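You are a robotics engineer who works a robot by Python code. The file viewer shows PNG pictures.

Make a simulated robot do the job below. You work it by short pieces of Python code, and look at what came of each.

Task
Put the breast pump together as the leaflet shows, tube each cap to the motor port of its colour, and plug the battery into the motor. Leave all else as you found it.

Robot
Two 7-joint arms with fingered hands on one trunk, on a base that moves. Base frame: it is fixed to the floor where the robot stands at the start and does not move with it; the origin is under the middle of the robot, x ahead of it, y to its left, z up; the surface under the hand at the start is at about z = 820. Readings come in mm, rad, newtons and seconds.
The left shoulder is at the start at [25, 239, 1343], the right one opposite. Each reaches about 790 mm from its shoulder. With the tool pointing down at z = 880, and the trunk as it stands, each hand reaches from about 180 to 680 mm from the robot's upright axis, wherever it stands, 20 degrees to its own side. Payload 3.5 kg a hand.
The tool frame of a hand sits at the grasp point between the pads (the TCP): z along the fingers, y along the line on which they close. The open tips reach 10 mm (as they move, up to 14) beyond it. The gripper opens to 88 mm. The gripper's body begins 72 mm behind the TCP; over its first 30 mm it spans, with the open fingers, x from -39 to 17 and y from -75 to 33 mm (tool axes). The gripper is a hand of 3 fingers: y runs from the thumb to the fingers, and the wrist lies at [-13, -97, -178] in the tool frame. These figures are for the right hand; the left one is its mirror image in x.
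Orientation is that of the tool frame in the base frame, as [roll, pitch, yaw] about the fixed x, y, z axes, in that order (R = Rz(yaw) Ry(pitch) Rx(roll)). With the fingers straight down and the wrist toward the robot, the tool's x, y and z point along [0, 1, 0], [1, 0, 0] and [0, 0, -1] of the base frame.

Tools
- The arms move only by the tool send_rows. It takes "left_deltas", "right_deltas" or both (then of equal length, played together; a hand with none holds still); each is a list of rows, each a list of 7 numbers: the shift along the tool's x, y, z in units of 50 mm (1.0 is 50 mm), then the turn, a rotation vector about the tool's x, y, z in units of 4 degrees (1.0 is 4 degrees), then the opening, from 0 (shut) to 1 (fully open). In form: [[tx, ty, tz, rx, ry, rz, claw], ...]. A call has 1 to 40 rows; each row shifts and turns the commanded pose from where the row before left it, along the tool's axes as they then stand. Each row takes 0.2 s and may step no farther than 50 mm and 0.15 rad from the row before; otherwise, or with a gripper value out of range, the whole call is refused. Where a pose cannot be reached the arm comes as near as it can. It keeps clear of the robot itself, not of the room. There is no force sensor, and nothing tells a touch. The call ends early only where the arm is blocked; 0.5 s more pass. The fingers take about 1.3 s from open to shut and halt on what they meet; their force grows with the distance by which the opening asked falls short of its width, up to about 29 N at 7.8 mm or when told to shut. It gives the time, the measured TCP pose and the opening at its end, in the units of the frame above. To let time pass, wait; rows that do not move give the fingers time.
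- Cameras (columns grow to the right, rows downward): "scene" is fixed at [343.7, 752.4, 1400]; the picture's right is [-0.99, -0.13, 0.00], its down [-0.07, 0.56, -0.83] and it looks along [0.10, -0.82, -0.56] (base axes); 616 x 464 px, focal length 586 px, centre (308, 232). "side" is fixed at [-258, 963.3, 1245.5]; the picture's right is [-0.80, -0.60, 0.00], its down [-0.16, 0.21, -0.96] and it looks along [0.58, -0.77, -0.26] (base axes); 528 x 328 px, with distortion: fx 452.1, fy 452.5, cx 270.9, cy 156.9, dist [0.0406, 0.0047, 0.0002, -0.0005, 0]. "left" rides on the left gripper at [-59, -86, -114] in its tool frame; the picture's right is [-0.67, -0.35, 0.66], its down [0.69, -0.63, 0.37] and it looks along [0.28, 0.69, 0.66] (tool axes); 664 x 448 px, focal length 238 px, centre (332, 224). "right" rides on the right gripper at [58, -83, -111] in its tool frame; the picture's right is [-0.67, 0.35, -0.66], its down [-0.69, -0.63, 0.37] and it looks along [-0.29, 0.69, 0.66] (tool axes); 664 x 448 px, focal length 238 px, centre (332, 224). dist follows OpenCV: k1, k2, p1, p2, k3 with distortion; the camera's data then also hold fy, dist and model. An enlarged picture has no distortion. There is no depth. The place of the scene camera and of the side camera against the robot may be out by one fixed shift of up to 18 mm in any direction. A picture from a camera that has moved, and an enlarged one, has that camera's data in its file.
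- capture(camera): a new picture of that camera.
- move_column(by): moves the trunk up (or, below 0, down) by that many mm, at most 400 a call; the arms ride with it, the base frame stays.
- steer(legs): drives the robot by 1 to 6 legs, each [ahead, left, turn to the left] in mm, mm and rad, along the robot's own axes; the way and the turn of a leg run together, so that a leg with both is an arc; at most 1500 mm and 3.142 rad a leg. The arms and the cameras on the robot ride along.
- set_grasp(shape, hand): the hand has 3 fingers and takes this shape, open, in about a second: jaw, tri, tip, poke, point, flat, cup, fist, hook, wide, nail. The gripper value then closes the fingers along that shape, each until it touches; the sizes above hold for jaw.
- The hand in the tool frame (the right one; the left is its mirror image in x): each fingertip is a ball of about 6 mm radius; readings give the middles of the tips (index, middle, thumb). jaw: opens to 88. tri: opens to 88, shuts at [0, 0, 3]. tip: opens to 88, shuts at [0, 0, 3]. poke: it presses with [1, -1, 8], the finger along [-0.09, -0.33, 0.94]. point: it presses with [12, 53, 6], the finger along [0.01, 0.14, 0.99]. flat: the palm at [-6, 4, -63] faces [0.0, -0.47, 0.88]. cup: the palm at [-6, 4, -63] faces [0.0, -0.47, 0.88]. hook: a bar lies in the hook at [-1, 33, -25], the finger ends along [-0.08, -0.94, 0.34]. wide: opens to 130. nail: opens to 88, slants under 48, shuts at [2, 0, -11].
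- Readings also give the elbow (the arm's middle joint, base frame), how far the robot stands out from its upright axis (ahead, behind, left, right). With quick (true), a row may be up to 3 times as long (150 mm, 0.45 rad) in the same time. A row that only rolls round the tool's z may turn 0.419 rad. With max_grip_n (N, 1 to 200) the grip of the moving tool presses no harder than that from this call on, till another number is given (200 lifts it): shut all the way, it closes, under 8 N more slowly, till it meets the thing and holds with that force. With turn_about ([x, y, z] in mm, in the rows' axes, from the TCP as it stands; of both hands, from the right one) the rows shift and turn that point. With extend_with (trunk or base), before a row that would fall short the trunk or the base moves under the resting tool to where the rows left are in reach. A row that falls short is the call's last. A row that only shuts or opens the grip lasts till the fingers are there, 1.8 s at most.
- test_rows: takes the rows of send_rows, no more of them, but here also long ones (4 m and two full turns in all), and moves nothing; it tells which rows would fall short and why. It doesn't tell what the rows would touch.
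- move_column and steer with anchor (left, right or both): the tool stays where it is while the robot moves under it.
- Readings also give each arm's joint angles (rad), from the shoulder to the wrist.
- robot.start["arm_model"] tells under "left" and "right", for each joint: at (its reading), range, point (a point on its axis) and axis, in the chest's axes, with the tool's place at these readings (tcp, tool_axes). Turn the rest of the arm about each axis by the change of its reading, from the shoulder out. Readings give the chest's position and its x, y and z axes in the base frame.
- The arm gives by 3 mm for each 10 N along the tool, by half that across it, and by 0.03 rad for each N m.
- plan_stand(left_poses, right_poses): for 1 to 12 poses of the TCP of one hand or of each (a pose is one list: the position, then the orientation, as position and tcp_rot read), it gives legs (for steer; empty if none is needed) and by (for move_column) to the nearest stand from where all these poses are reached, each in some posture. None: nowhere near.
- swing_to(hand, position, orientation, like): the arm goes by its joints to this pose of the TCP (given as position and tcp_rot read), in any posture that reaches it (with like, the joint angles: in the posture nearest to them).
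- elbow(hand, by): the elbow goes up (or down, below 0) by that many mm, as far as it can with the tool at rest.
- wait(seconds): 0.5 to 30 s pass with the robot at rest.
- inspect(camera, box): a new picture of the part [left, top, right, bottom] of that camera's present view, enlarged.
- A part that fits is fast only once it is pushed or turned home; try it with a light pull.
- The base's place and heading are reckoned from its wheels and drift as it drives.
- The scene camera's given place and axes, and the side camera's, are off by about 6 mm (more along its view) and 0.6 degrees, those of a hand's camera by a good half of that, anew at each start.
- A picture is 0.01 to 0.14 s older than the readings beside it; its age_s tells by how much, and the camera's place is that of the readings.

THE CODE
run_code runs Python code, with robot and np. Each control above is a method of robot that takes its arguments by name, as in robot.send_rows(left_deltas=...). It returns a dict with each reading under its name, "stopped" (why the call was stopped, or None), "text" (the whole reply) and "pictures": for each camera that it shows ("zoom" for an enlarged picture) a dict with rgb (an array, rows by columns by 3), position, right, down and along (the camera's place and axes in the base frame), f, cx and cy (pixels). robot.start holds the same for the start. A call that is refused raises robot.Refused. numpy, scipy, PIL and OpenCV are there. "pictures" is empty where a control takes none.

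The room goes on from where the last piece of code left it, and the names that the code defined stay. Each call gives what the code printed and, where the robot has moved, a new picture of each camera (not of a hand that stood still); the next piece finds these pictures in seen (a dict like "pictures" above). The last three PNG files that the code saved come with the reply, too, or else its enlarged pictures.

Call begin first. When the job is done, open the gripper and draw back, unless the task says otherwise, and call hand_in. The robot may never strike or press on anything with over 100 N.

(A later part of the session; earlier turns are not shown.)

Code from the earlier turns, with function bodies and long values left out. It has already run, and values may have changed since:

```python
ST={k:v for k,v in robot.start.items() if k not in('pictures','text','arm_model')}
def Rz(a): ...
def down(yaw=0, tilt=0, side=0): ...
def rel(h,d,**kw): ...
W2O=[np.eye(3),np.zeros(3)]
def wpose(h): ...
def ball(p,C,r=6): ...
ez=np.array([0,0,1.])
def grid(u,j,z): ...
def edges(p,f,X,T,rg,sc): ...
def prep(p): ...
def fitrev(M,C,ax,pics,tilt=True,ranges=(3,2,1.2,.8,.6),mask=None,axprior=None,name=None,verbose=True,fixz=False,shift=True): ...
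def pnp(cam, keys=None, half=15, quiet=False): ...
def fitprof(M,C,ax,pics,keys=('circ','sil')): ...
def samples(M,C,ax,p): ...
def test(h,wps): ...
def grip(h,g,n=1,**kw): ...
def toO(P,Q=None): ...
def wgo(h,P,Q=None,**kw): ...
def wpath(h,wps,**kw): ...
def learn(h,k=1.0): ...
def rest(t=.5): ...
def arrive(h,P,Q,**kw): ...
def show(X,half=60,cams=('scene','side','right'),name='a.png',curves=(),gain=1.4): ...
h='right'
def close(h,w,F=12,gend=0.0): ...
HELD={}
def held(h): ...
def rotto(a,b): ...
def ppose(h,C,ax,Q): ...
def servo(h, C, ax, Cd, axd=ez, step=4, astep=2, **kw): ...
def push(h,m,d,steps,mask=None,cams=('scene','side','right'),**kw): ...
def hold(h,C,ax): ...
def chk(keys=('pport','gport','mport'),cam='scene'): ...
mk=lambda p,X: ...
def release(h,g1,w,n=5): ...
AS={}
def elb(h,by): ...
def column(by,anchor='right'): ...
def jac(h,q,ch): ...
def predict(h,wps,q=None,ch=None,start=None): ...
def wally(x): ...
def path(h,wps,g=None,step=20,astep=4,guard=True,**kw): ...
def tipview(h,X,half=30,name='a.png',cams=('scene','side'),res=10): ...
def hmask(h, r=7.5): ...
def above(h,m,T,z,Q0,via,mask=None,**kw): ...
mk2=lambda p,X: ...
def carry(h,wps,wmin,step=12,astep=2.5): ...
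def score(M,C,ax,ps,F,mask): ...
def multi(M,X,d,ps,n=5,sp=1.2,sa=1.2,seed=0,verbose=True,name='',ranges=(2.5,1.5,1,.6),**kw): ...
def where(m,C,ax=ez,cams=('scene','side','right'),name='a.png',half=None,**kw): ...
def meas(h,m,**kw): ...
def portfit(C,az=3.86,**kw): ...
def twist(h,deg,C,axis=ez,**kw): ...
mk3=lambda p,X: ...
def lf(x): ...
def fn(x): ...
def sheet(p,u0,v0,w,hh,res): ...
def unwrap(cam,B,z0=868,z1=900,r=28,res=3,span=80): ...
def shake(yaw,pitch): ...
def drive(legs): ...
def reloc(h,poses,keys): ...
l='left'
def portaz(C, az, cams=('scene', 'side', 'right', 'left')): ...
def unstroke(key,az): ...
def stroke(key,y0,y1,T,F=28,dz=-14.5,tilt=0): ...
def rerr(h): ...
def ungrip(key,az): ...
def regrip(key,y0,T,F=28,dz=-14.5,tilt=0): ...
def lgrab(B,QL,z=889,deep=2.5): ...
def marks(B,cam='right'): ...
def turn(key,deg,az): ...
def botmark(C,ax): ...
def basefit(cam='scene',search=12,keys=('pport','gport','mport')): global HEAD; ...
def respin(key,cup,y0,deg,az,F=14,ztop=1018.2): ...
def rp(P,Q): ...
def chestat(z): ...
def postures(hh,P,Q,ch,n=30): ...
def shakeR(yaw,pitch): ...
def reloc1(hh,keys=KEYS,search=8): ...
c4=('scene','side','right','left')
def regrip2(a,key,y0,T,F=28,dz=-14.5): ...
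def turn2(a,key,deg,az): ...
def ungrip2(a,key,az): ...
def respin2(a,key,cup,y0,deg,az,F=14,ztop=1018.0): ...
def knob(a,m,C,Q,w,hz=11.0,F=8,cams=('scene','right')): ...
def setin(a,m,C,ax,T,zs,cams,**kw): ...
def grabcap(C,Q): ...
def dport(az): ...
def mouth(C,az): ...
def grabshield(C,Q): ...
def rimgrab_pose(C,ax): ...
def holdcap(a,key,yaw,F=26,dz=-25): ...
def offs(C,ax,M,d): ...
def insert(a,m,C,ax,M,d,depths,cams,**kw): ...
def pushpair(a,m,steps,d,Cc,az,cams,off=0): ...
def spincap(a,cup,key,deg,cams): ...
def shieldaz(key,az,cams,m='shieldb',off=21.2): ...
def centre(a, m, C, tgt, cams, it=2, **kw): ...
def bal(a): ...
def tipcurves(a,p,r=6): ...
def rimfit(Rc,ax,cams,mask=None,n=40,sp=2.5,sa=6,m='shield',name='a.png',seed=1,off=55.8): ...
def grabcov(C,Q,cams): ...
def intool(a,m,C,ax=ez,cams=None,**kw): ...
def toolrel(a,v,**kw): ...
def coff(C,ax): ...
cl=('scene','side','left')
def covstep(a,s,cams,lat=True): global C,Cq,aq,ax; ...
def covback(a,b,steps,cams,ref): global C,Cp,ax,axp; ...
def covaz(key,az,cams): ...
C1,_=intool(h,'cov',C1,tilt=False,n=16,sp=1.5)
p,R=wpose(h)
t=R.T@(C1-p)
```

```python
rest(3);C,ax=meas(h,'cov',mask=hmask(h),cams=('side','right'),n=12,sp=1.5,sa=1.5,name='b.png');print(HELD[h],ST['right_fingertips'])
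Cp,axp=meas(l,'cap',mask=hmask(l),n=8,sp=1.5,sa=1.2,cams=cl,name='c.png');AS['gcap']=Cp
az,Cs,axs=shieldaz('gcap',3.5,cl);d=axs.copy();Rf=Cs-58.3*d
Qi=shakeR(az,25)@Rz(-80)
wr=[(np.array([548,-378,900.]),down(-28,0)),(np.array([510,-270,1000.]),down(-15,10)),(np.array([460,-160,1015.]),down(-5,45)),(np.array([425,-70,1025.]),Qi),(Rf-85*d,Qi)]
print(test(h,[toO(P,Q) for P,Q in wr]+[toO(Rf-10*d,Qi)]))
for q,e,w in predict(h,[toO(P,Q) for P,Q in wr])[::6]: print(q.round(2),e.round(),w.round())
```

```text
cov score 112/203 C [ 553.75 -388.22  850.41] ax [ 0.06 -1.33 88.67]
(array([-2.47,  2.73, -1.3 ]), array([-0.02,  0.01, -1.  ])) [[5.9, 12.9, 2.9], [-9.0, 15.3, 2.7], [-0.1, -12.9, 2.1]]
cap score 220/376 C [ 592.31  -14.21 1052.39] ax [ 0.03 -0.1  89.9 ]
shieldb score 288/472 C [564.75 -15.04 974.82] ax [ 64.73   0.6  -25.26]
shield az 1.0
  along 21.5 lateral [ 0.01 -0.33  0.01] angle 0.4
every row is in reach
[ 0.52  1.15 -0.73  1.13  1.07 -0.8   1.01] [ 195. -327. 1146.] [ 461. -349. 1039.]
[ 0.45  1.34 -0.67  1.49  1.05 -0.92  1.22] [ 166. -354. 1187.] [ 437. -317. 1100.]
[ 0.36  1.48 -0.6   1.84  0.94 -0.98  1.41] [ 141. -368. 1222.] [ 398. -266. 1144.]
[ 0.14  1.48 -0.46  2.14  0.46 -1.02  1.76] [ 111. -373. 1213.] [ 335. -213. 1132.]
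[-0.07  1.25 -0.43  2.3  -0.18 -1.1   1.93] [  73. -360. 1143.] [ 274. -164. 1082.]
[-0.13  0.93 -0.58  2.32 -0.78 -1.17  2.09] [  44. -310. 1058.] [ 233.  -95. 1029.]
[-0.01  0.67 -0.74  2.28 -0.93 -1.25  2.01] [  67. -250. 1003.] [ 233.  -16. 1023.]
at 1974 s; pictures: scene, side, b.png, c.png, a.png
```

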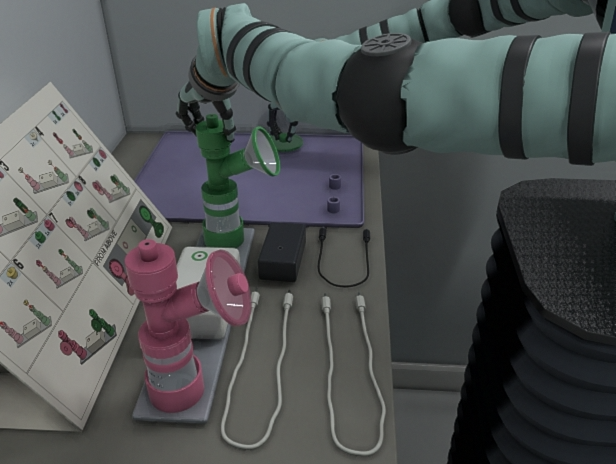

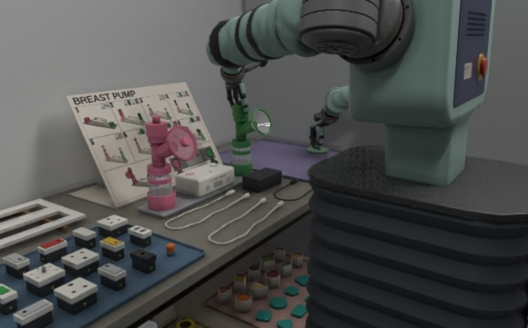

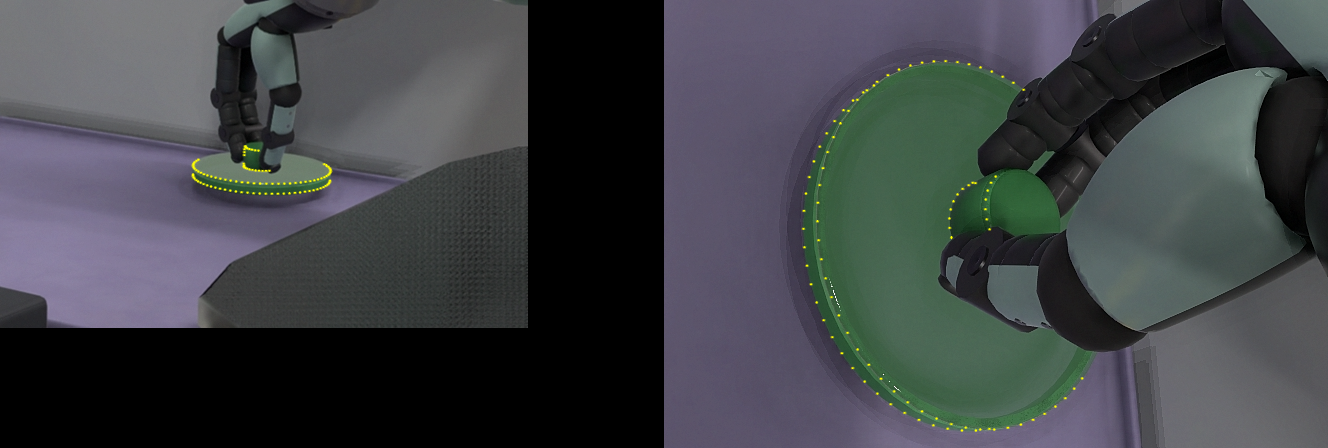

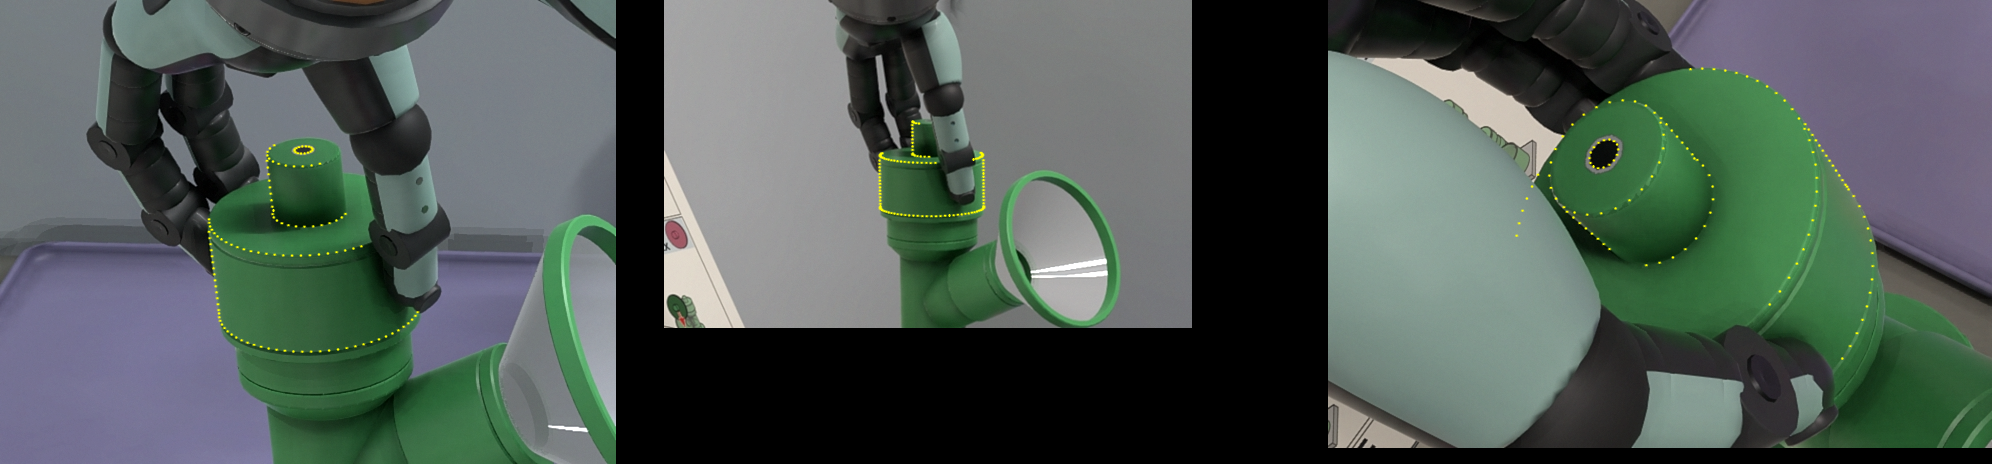

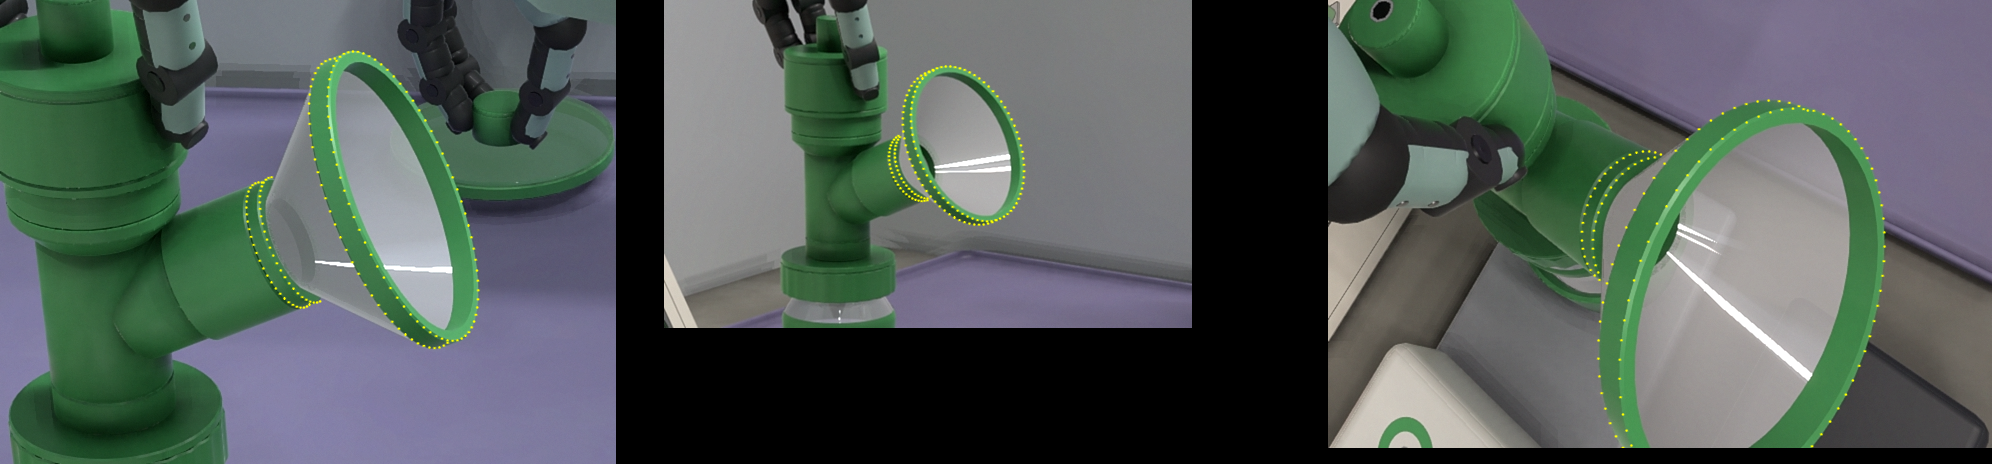

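```python
for P,Q in wr:
    carry(h,[(P,Q)],14,step=14,astep=3)
    if abs(bal(h))>5.5: raise Exception('unbalanced')
rest();C,ax=meas(h,'cov',mask=hmask(h),cams=c4,n=16,sp=1.5,sa=2,name='b.png');print(HELD[h]);coff(C,ax)
if multi.s[0]>130:
    servo(h,C,ax,Rf-29*d,-d,step=6,astep=1.5)
    C,ax=meas(h,'cov',mask=hmask(h),cams=cl,n=16,sp=1.5,sa=1.5);coff(C,ax);print(HELD[h])
```

```text
right at [ 548.7 -377.9  899.9] err [ 0.24 -0.86 -0.71] [-0.12  0.13  0.45] w 16.4 elb [181.7, -343.1, 1171.0]
right at [ 509.2 -270.5 1000.6] err [-1.14 -1.41 -0.01] [-0.24  0.32  0.11] w 16.6 elb [137.3, -367.6, 1240.4]
right at [ 459.8 -159.6 1017. ] err [-0.42 -0.46  1.39] [-0.13  0.    0.02] w 16.3 elb [69.5, -355.8, 1136.8]
right at [ 422.6  -70.2 1025.7] err [-2.52 -1.02  0.09] [0.1  0.11 0.03] w 15.9 elb [41.3, -293.2, 1039.9]
right at [ 434.4  -16.5 1036.3] err [-0.82 -0.79 -0.29] [0.04 0.05 0.14] w 15.9 elb [67.7, -252.8, 1006.1]
cov score 145/310 C [ 432.01  -22.23 1036.3 ] ax [-64.82  -3.6   24.89]
(array([-6.  ,  0.28, -1.62]), array([-0.05,  0.01, -1.  ]))
  lip along -69.1 lateral [-0.36 -4.66 -0.89] angle 3.0 (np.float64(145.1090855343768), 310)
cov score 175/326 C [ 486.52  -16.58 1013.08] ax [-64.48  -0.65  25.51]
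  lip along -9.8 lateral [ 0.49 -0.62  1.02] angle 0.3 (np.float64(175.49762230768366), 326)
(array([-7.05,  0.7 ,  0.71]), array([-0.05,  0.01, -1.  ]))
at 1988 s; pictures: scene, right, side, b.png, a.png
```

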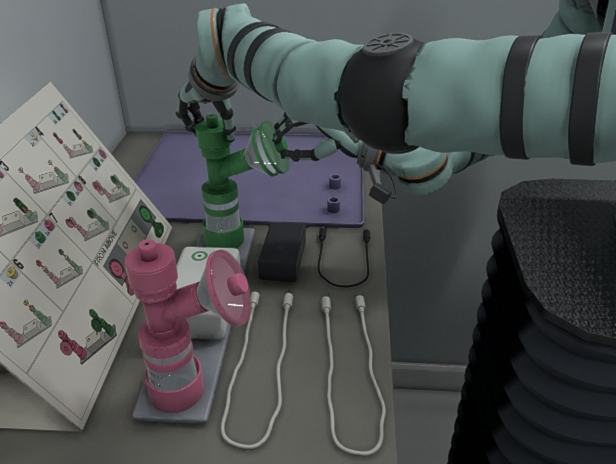

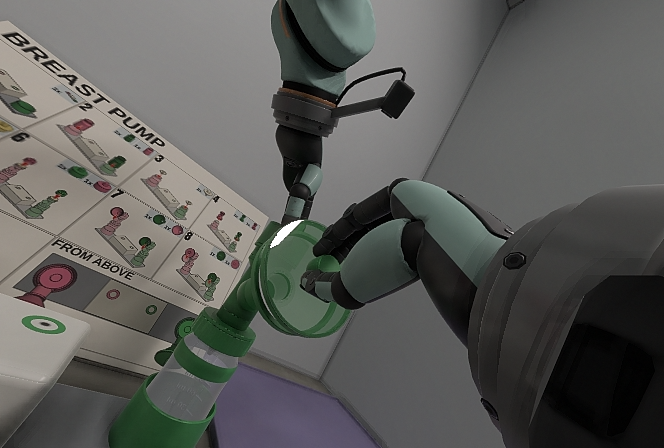

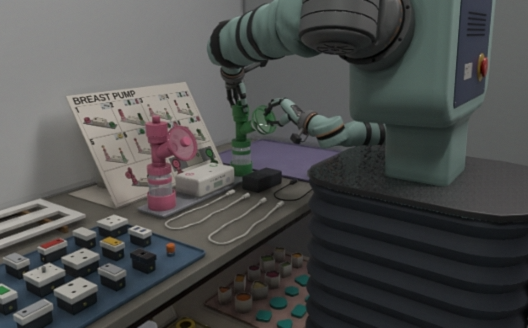

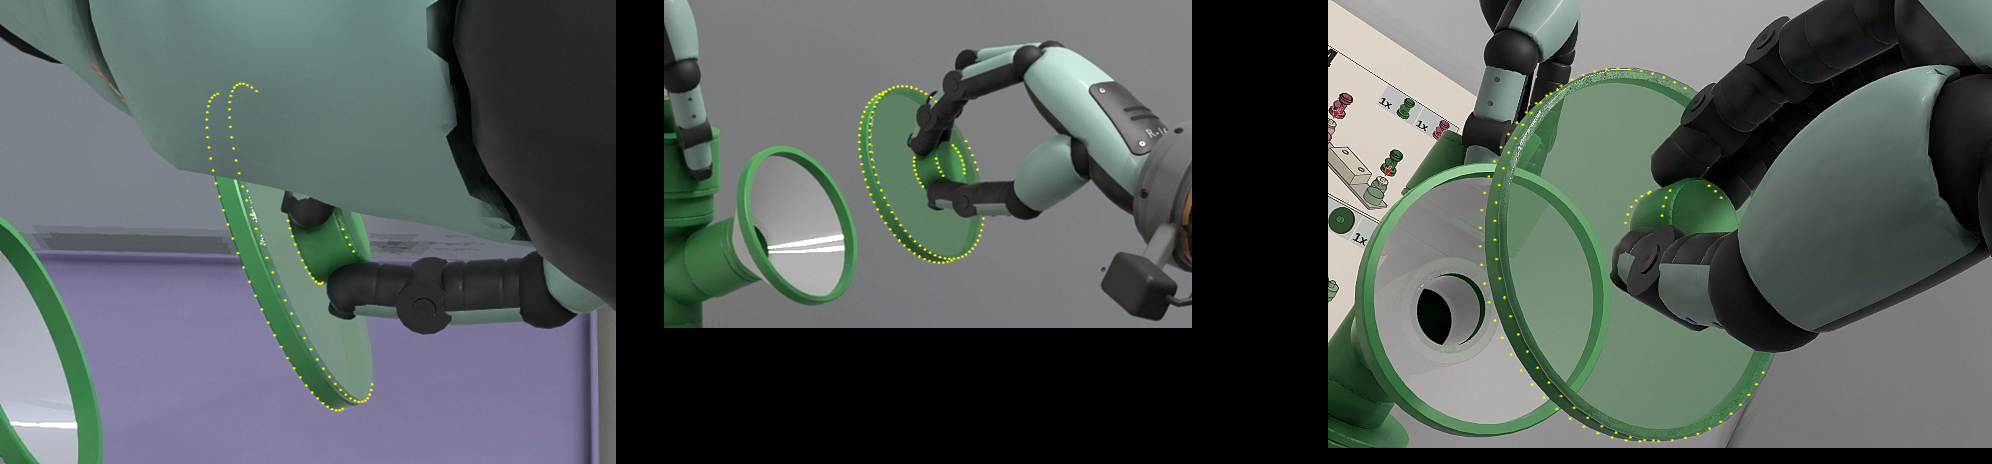

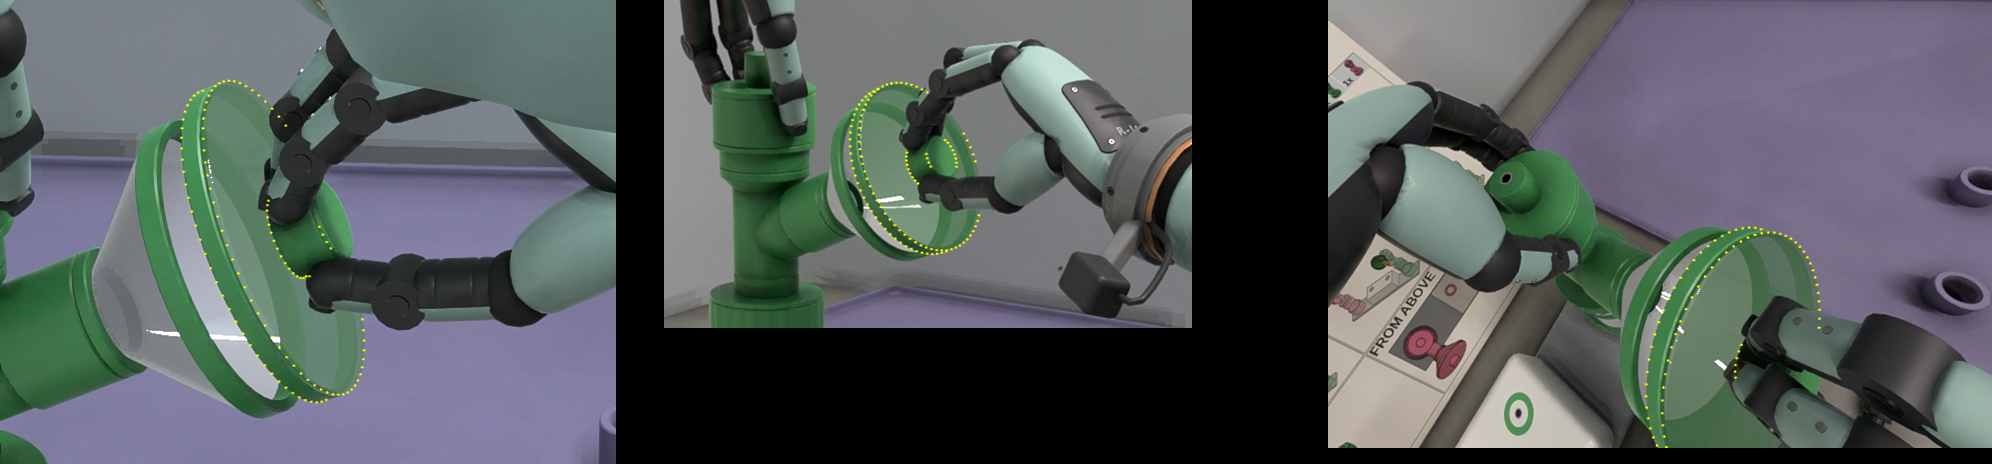

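```python
print(ST['right_fingertips'],ST['right_width'])
servo(h,C,ax,Rf+(-3.5-19)*d,-d,step=3,astep=1,max_grip_n=10)
C,ax=meas(h,'cov',mask=hmask(h),cams=cl,n=8,sp=1,sa=1,verbose=False);coff(C,ax);print(HELD[h][0])
v=(C-19*ax)-Rf;lat=np.linalg.norm(v-(v@d)*d)
if lat>.9:
    servo(h,C,ax,Rf+(-2-19)*d,-d,step=3,astep=1);C,ax=meas(h,'cov',mask=hmask(h),cams=cl,n=8,sp=1,sa=1,verbose=False);coff(C,ax);print(HELD[h][0])
learn(h,.7)
servo(h,C,ax,Rf+(2.5-19)*d,-d,step=2,astep=1)
C,ax=meas(h,'cov',mask=hmask(h),cams=cl,n=8,sp=1,sa=1,verbose=False);coff(C,ax);print(HELD[h][0],ST['right_fingertips'])
```

```text
[[4.8, 10.1, 1.8], [-8.9, 15.5, 4.1], [0.9, -13.0, 2.3]] 17.5
  lip along -2.6 lateral [-0.51 -0.01 -1.08] angle 0.5 (np.float64(161.77915434829248), 321)
[-6.73  1.   -0.67]
  lip along -1.8 lateral [ 0.26 -0.32  0.54] angle 1.2 (np.float64(151.90011476259357), 317)
[-5.66  0.26 -1.24]
  lip along 1.9 lateral [0.1  0.3  0.21] angle 0.9 (np.float64(171.61132226787774), 323)
[-5.67  1.35 -0.48] [[5.4, 11.1, 2.5], [-10.7, 15.6, 3.5], [-0.3, -11.9, 1.9]]
at 1994 s; pictures: scene, right, side, a.png
```

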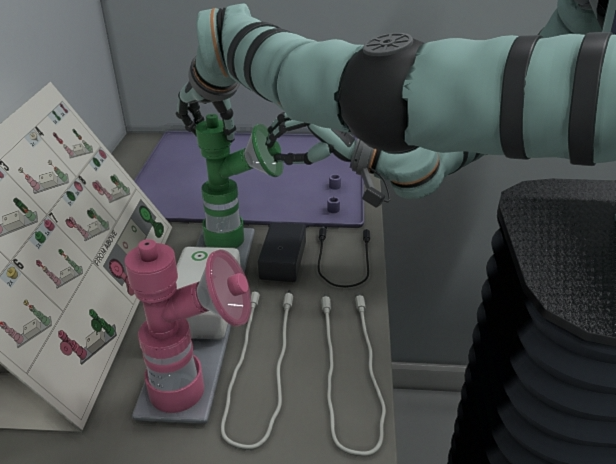

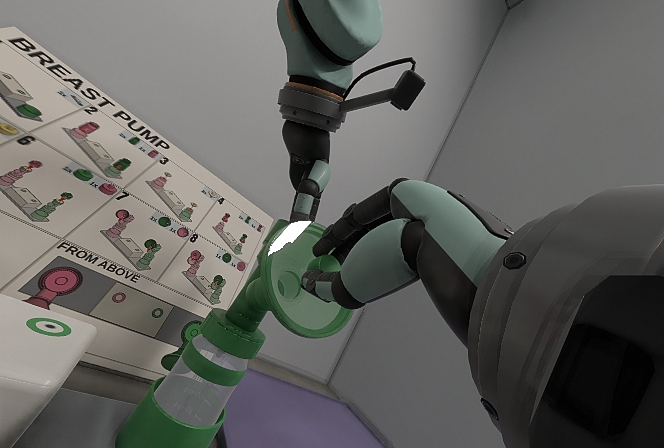

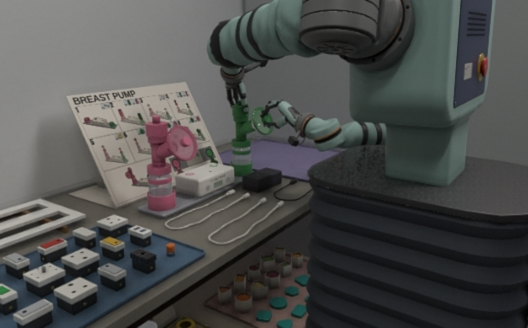

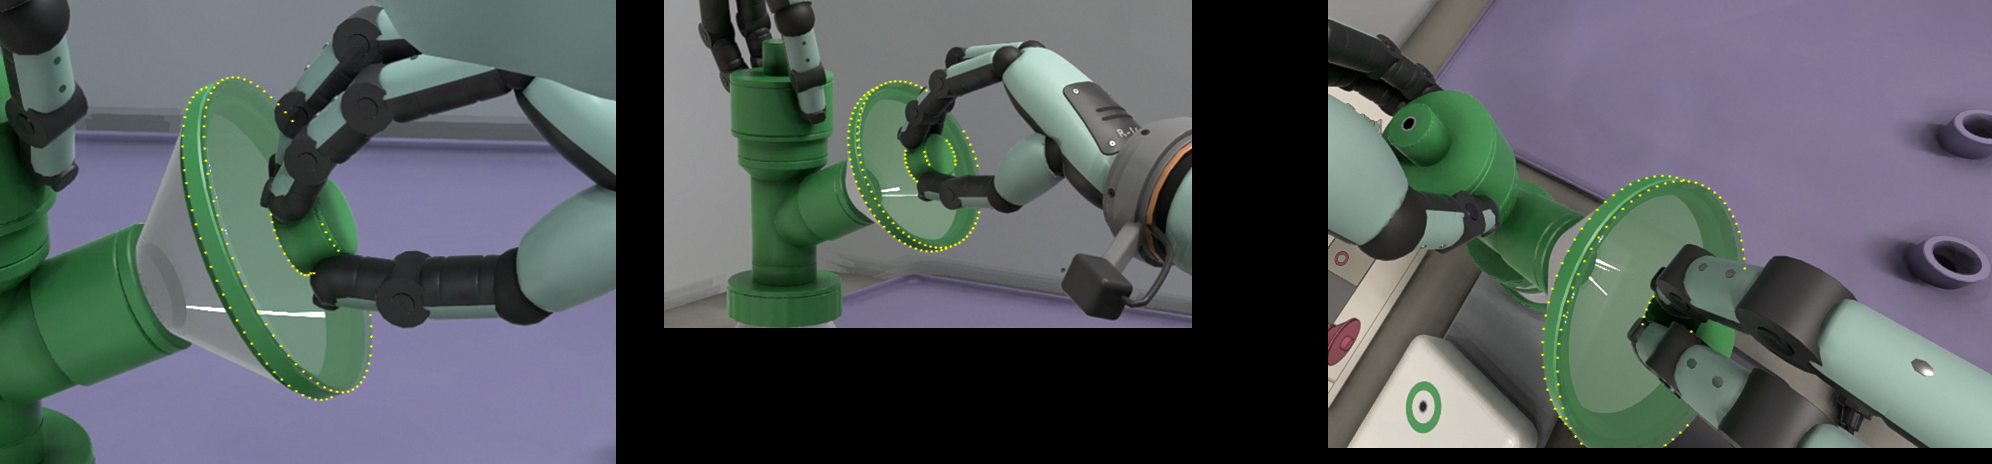

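```python
ref=(AS['gcap']-Rf)@d;print(ref)
covback(h,l,[3,2.5,2,1.5],cl,ref);print(ST['right_fingertips'])
```

```text
50.12626107595272
step 3 depth 3.9 cap [ 592.43  -14.6  1052.29] lag 1.6 inhand [-5.39  0.16 -1.3 ] ang 0.4
step 2.5 depth 4.3 cap [ 592.68  -13.67 1052.54] lag 3.9 inhand [-5.53  0.36 -0.92] ang 0.5
step 2 depth 4.6 cap [ 593.44  -12.66 1052.61] lag 3.3 inhand [-6.61 -0.22 -2.52] ang 0.1
step 1.5 depth 4.5 cap [ 593.81  -12.67 1052.59] lag 4.6 inhand [-6.52 -0.25 -2.56] ang 0.1
[[5.6, 11.2, 1.5], [-9.4, 15.5, 2.7], [-0.3, -11.9, 1.9]]
at 1999 s; pictures: scene, right, side, c.png, a.png
```

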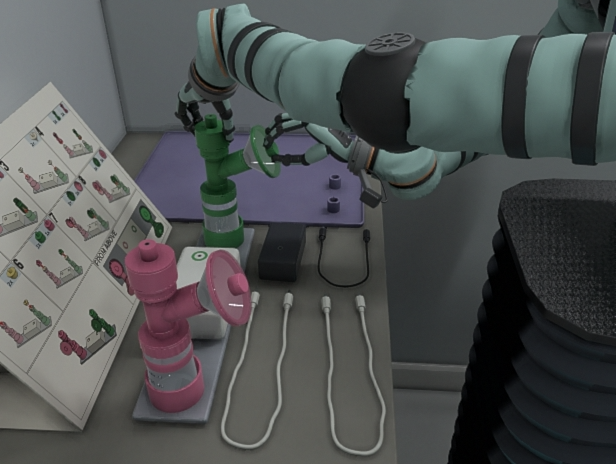

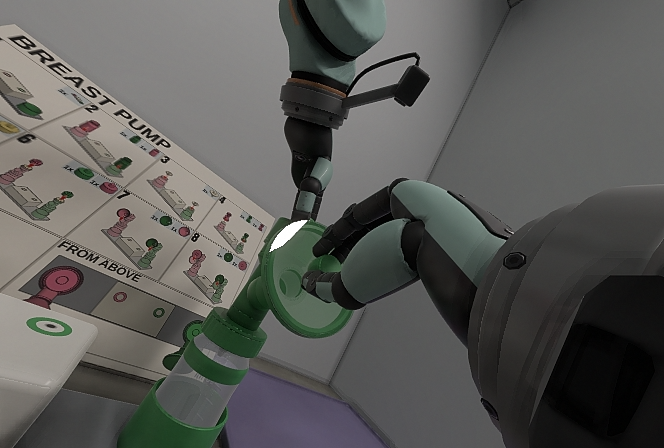

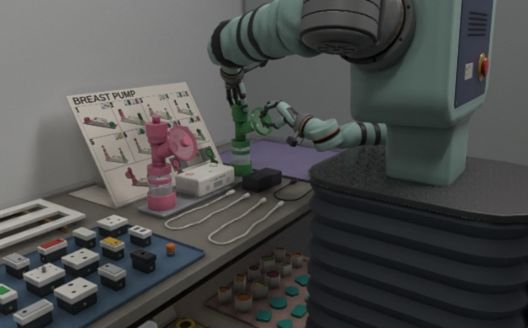

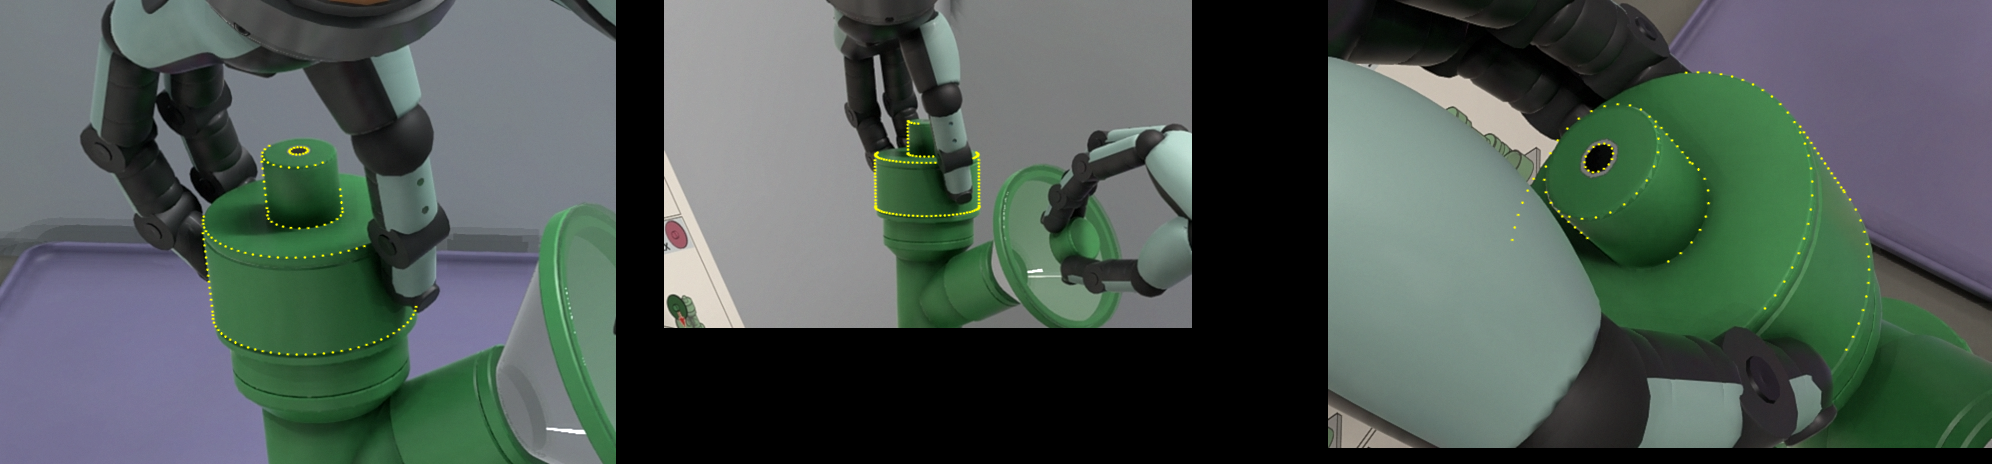

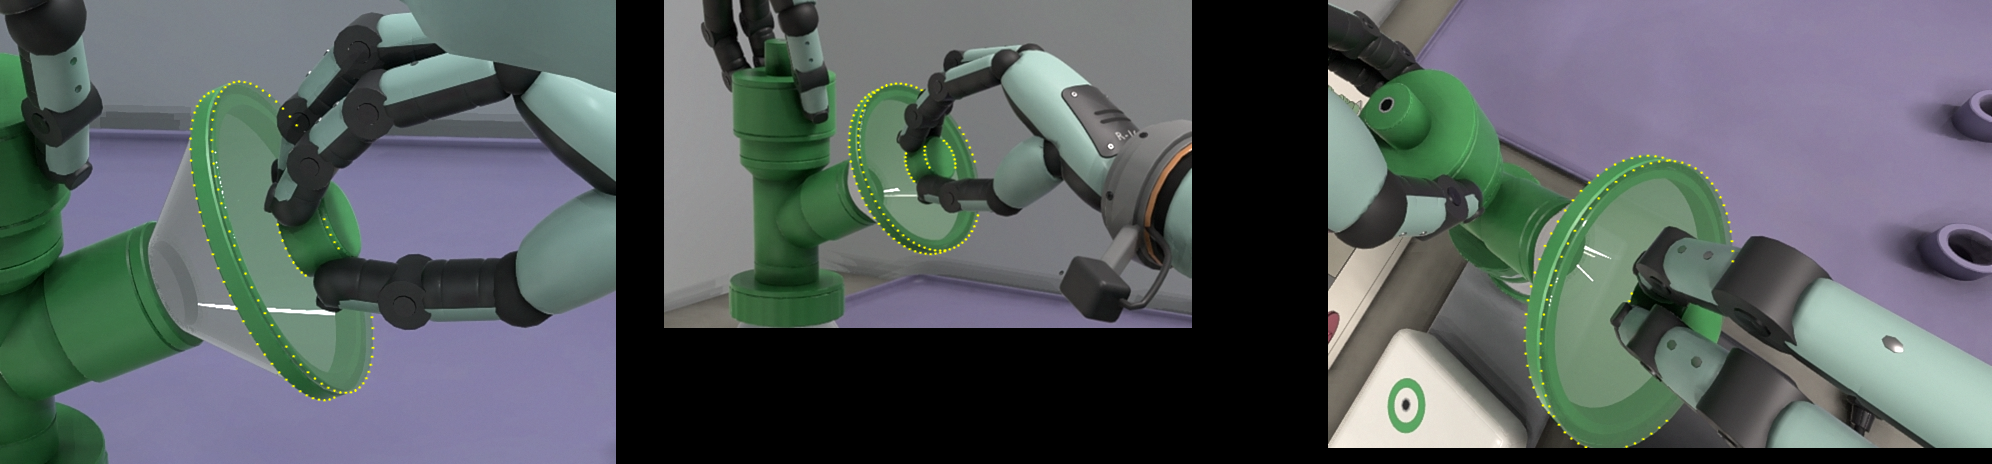

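```python
covback(h,l,[-5,-1.5,-1.2,-1.0],cl,ref)
```

```text
step -5 depth 5.0 cap [ 592.62  -13.81 1052.76] lag 1.7 inhand [-7.82 -0.38 -1.02] ang 0.2
step -1.5 depth 4.4 cap [ 592.47  -13.98 1052.48] lag 1.7 inhand [-6.48 -0.45 -0.19] ang 0.4
step -1.2 depth 4.2 cap [ 592.19  -14.32 1052.44] lag 1.0 inhand [-6.   -0.13 -0.14] ang 0.5
step -1.0 depth 1.4 cap [ 592.    -13.44 1052.57] lag 2.5 inhand [-6.4  -0.76 -0.73] ang 0.7
at 2005 s; pictures: scene, right, side, c.png, a.png
```

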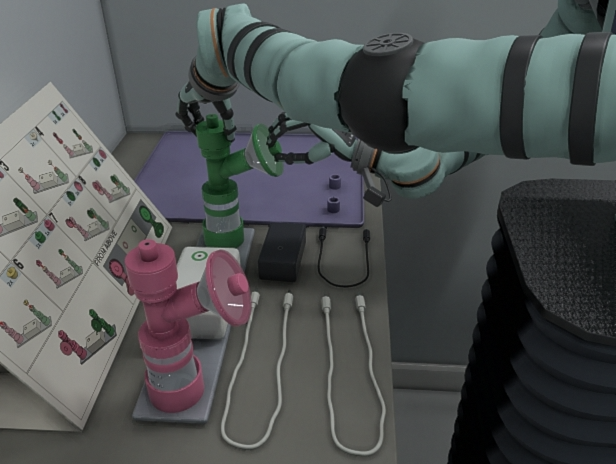

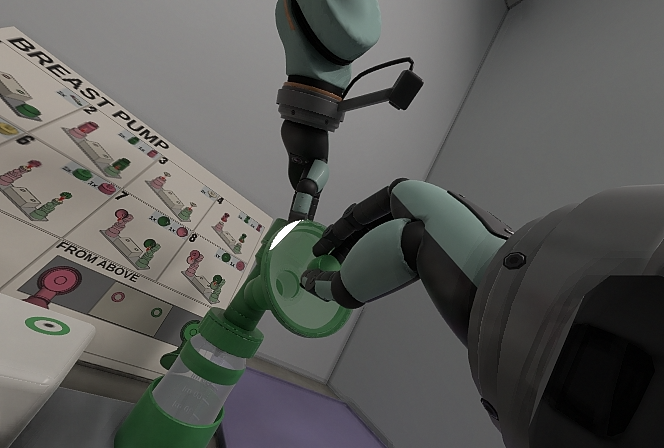

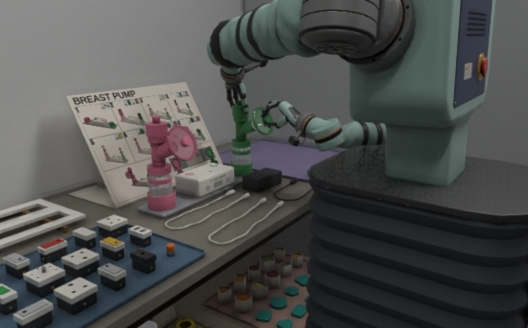

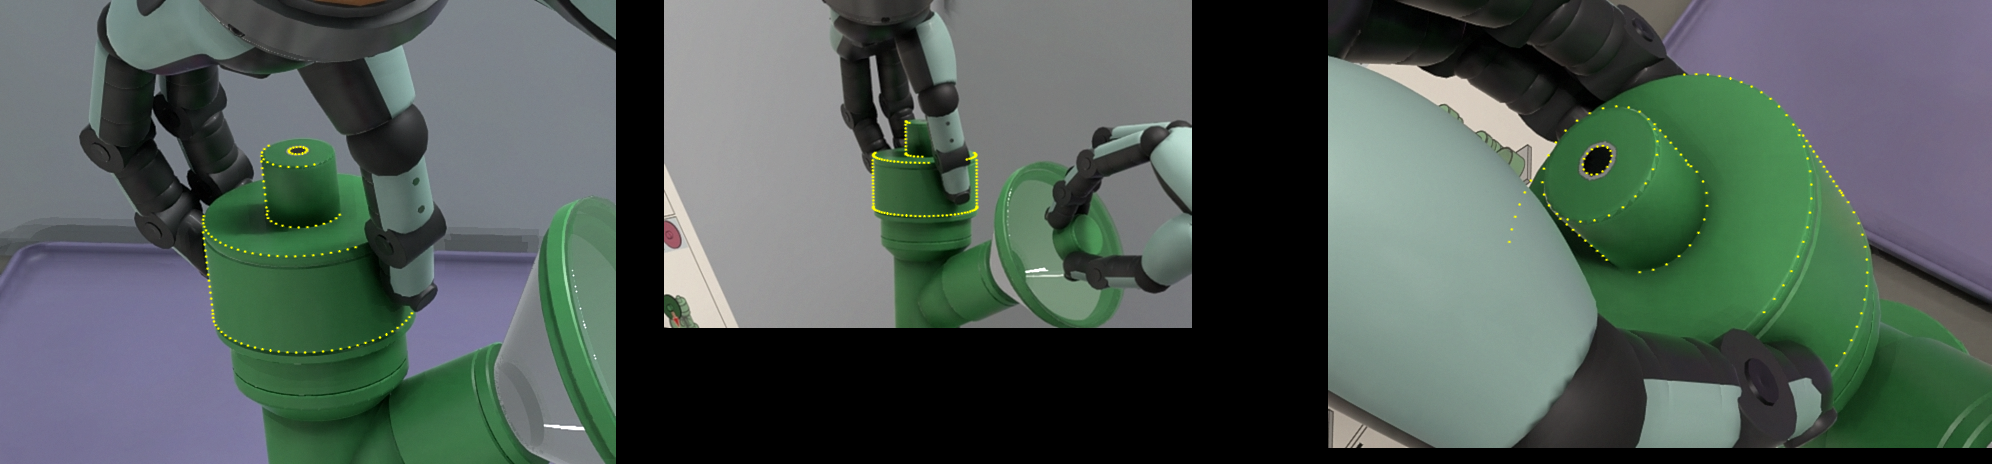

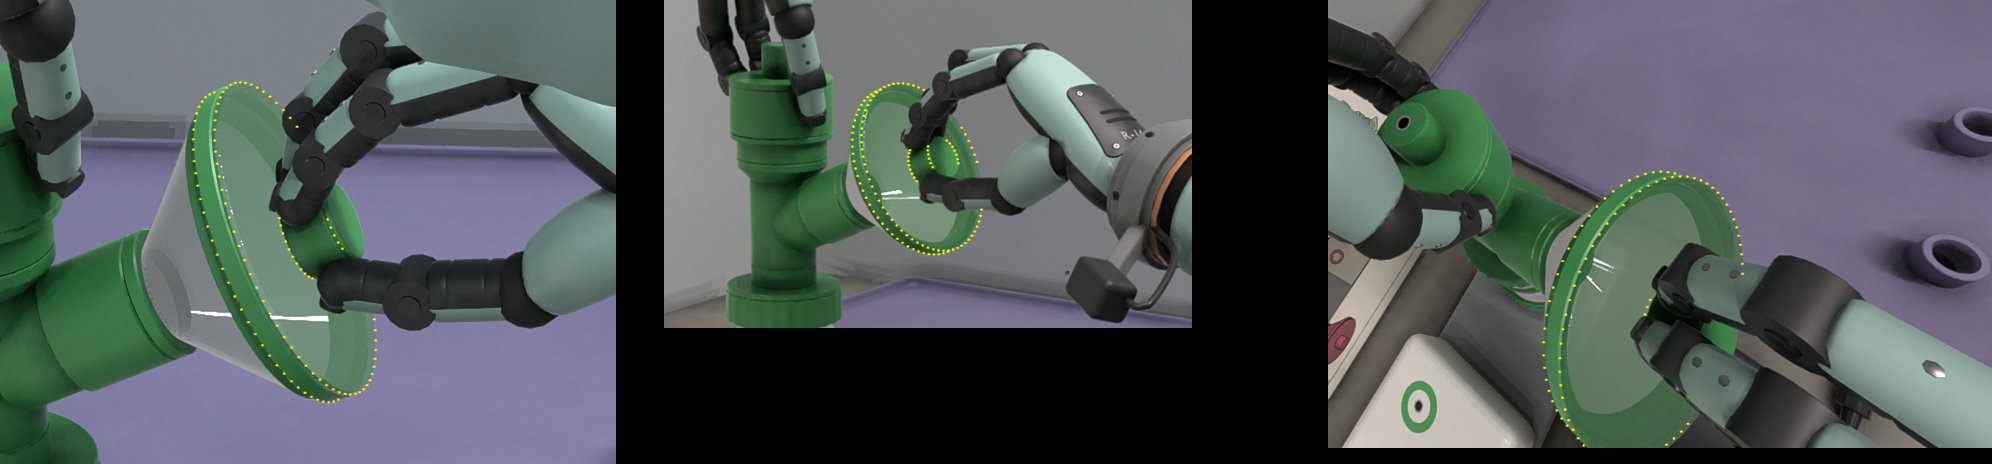

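```python
covback(h,l,[3,3,2.7,-5.3],cl,ref)
ok=19-((Cp-C)@d-ref)
if ok>3.7:
    release(h,.45,21.4,5)
    rel(h,W2O[0].T@d*-18,step=4,quiet=True);rel(h,W2O[0].T@np.array([-30,-45,10.]),step=10,quiet=True);rest(1)
    Cp,axp=meas(l,'cap',mask=hmask(l),n=5,sp=1,sa=.6,cams=cl,name='c.png')
    C,ax=where('cov',C,ax,cams=c4,n=10,sp=1,sa=1);print('depth %.1f'%(19-((Cp-C)@d-ref)),'ang %.1f'%np.degrees(np.arccos(np.clip(-ax@d,-1,1))))
```

```text
step 3 depth 4.2 cap [ 592.22  -13.42 1052.46] lag 2.7 inhand [-6.95  1.59 -0.43] ang 0.2
step 3 depth 4.7 cap [ 593.06  -13.34 1052.31] lag 3.6 inhand [-6.34  1.6  -1.18] ang 0.5
step 2.7 depth 4.6 cap [ 593.65  -12.86 1052.41] lag 5.3 inhand [-6.03  0.68 -1.73] ang 0.8
step -5.3 depth 4.7 cap [ 593.31  -13.9  1052.35] lag 1.2 inhand [-7.91  0.46 -0.76] ang 0.2
right open 35.0
cap score 221/380 C [ 592.8   -14.07 1052.34] ax [-0.03 -0.31 89.69]
cov score 351/639 C [ 498.86  -16.49 1005.17] ax [-64.83  -1.16  25.14]
depth 4.3 ang 0.6
at 2020 s; pictures: scene, right, side, c.png, a.png
```

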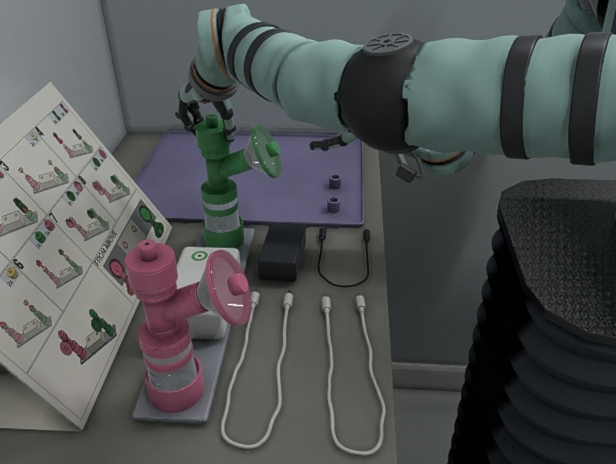

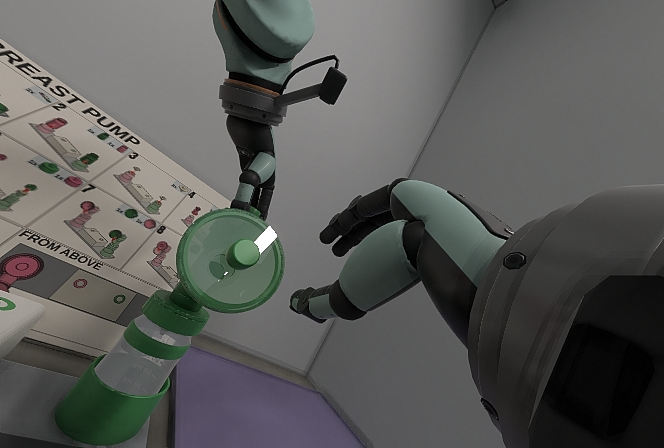

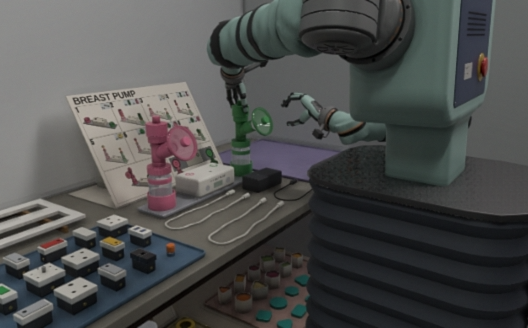

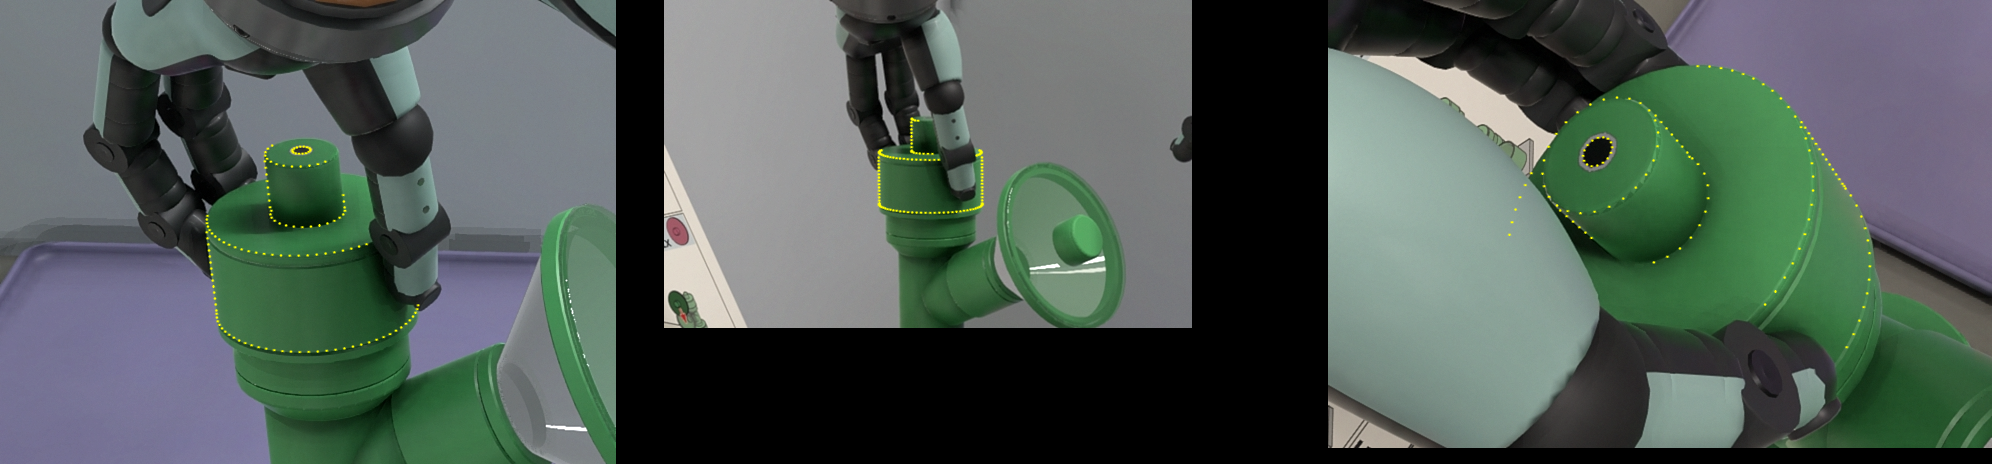

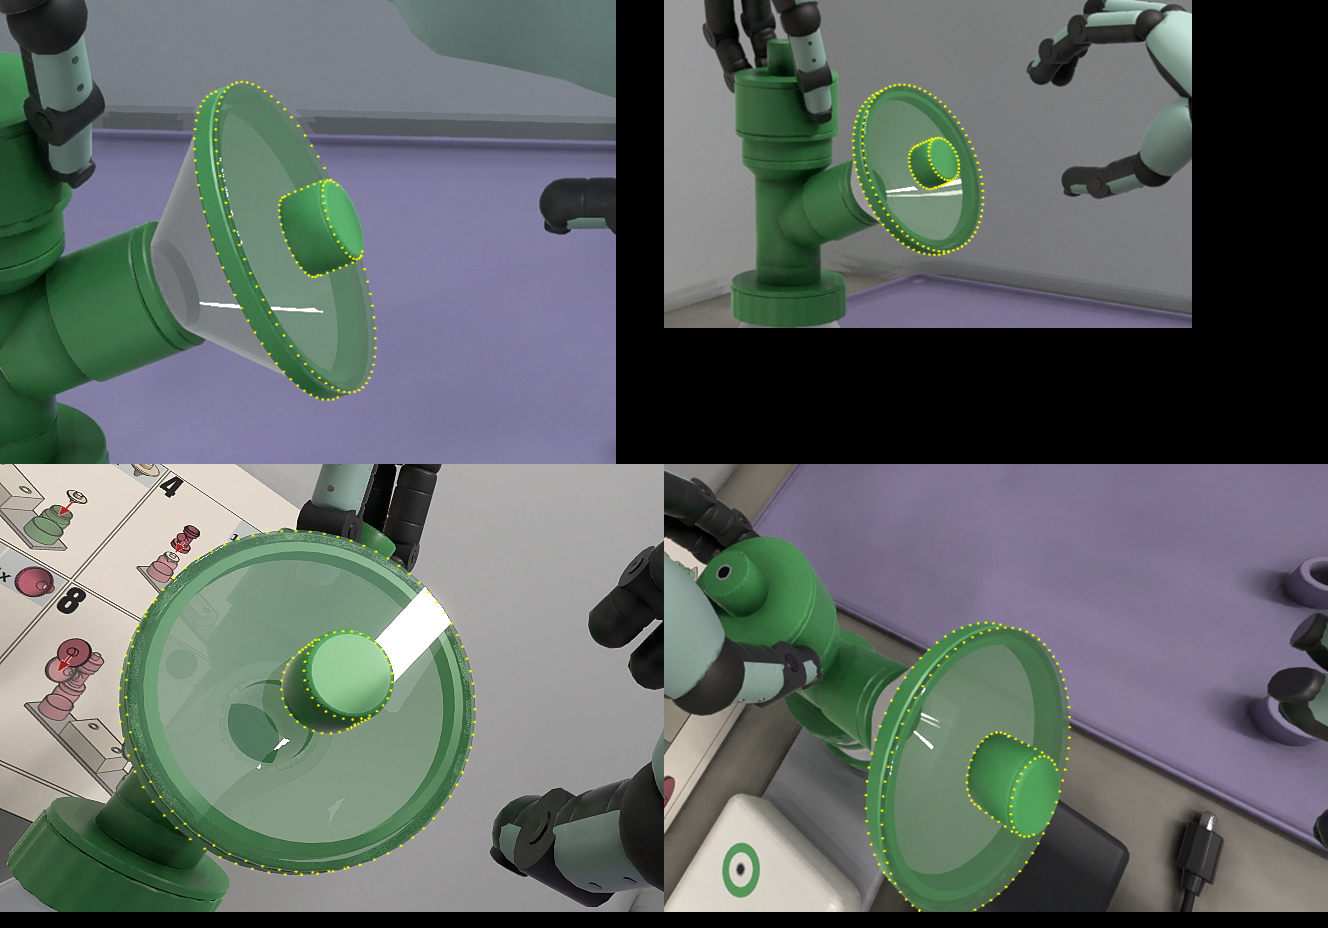

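```python
AS['gcap']=Cp;covaz('gcap',1.4,c4)
Qi=shakeR(1.4,25)@Rz(-80);Pk=C-Qi@np.array([-.8,1.0,-1.0])
arrive(h,Pk-22*d,Qi,step=8,g=.42)
C1,a1=intool(h,'cov',C,ax,tilt=False,n=10,sp=1.5,name='b.png');p,R=wpose(h);t=R.T@(C1-p)
toolrel(h,[t[0]+.8,t[1]-1.2,t[2]+1.0],step=3)
C1,a1=intool(h,'cov',C,ax,tilt=False,n=10,sp=1.5,name='b.png')
```

```text
cov score 350/640 C [ 498.76  -16.47 1005.21] ax [-64.89  -1.32  25.07]
cover az 1.5 (seated: along -52)
  along -51.6 lateral [-0.21 -0.01 -0.46] angle 0.1
right arrived [ 478.59  -15.69 1013.4 ] off [-0.89  0.06  0.03] [-0.18 -0.16 -0.03] elb [105.6, -245.2, 1007.2]
cov score 86/129 C [ 497.12  -15.88 1007.25] ax [-64.83  -1.16  25.14]
in tool [-0.22  2.27 19.39] [ 0.    0.01 -1.  ]
cov score 78/122 C [ 497.41  -13.97 1007.08] ax [-64.83  -1.16  25.14]
in tool [ 2.04 -0.43 -1.77] [ 0.  0. -1.]
at 2026 s; pictures: scene, right, side, a.png, b.png
```

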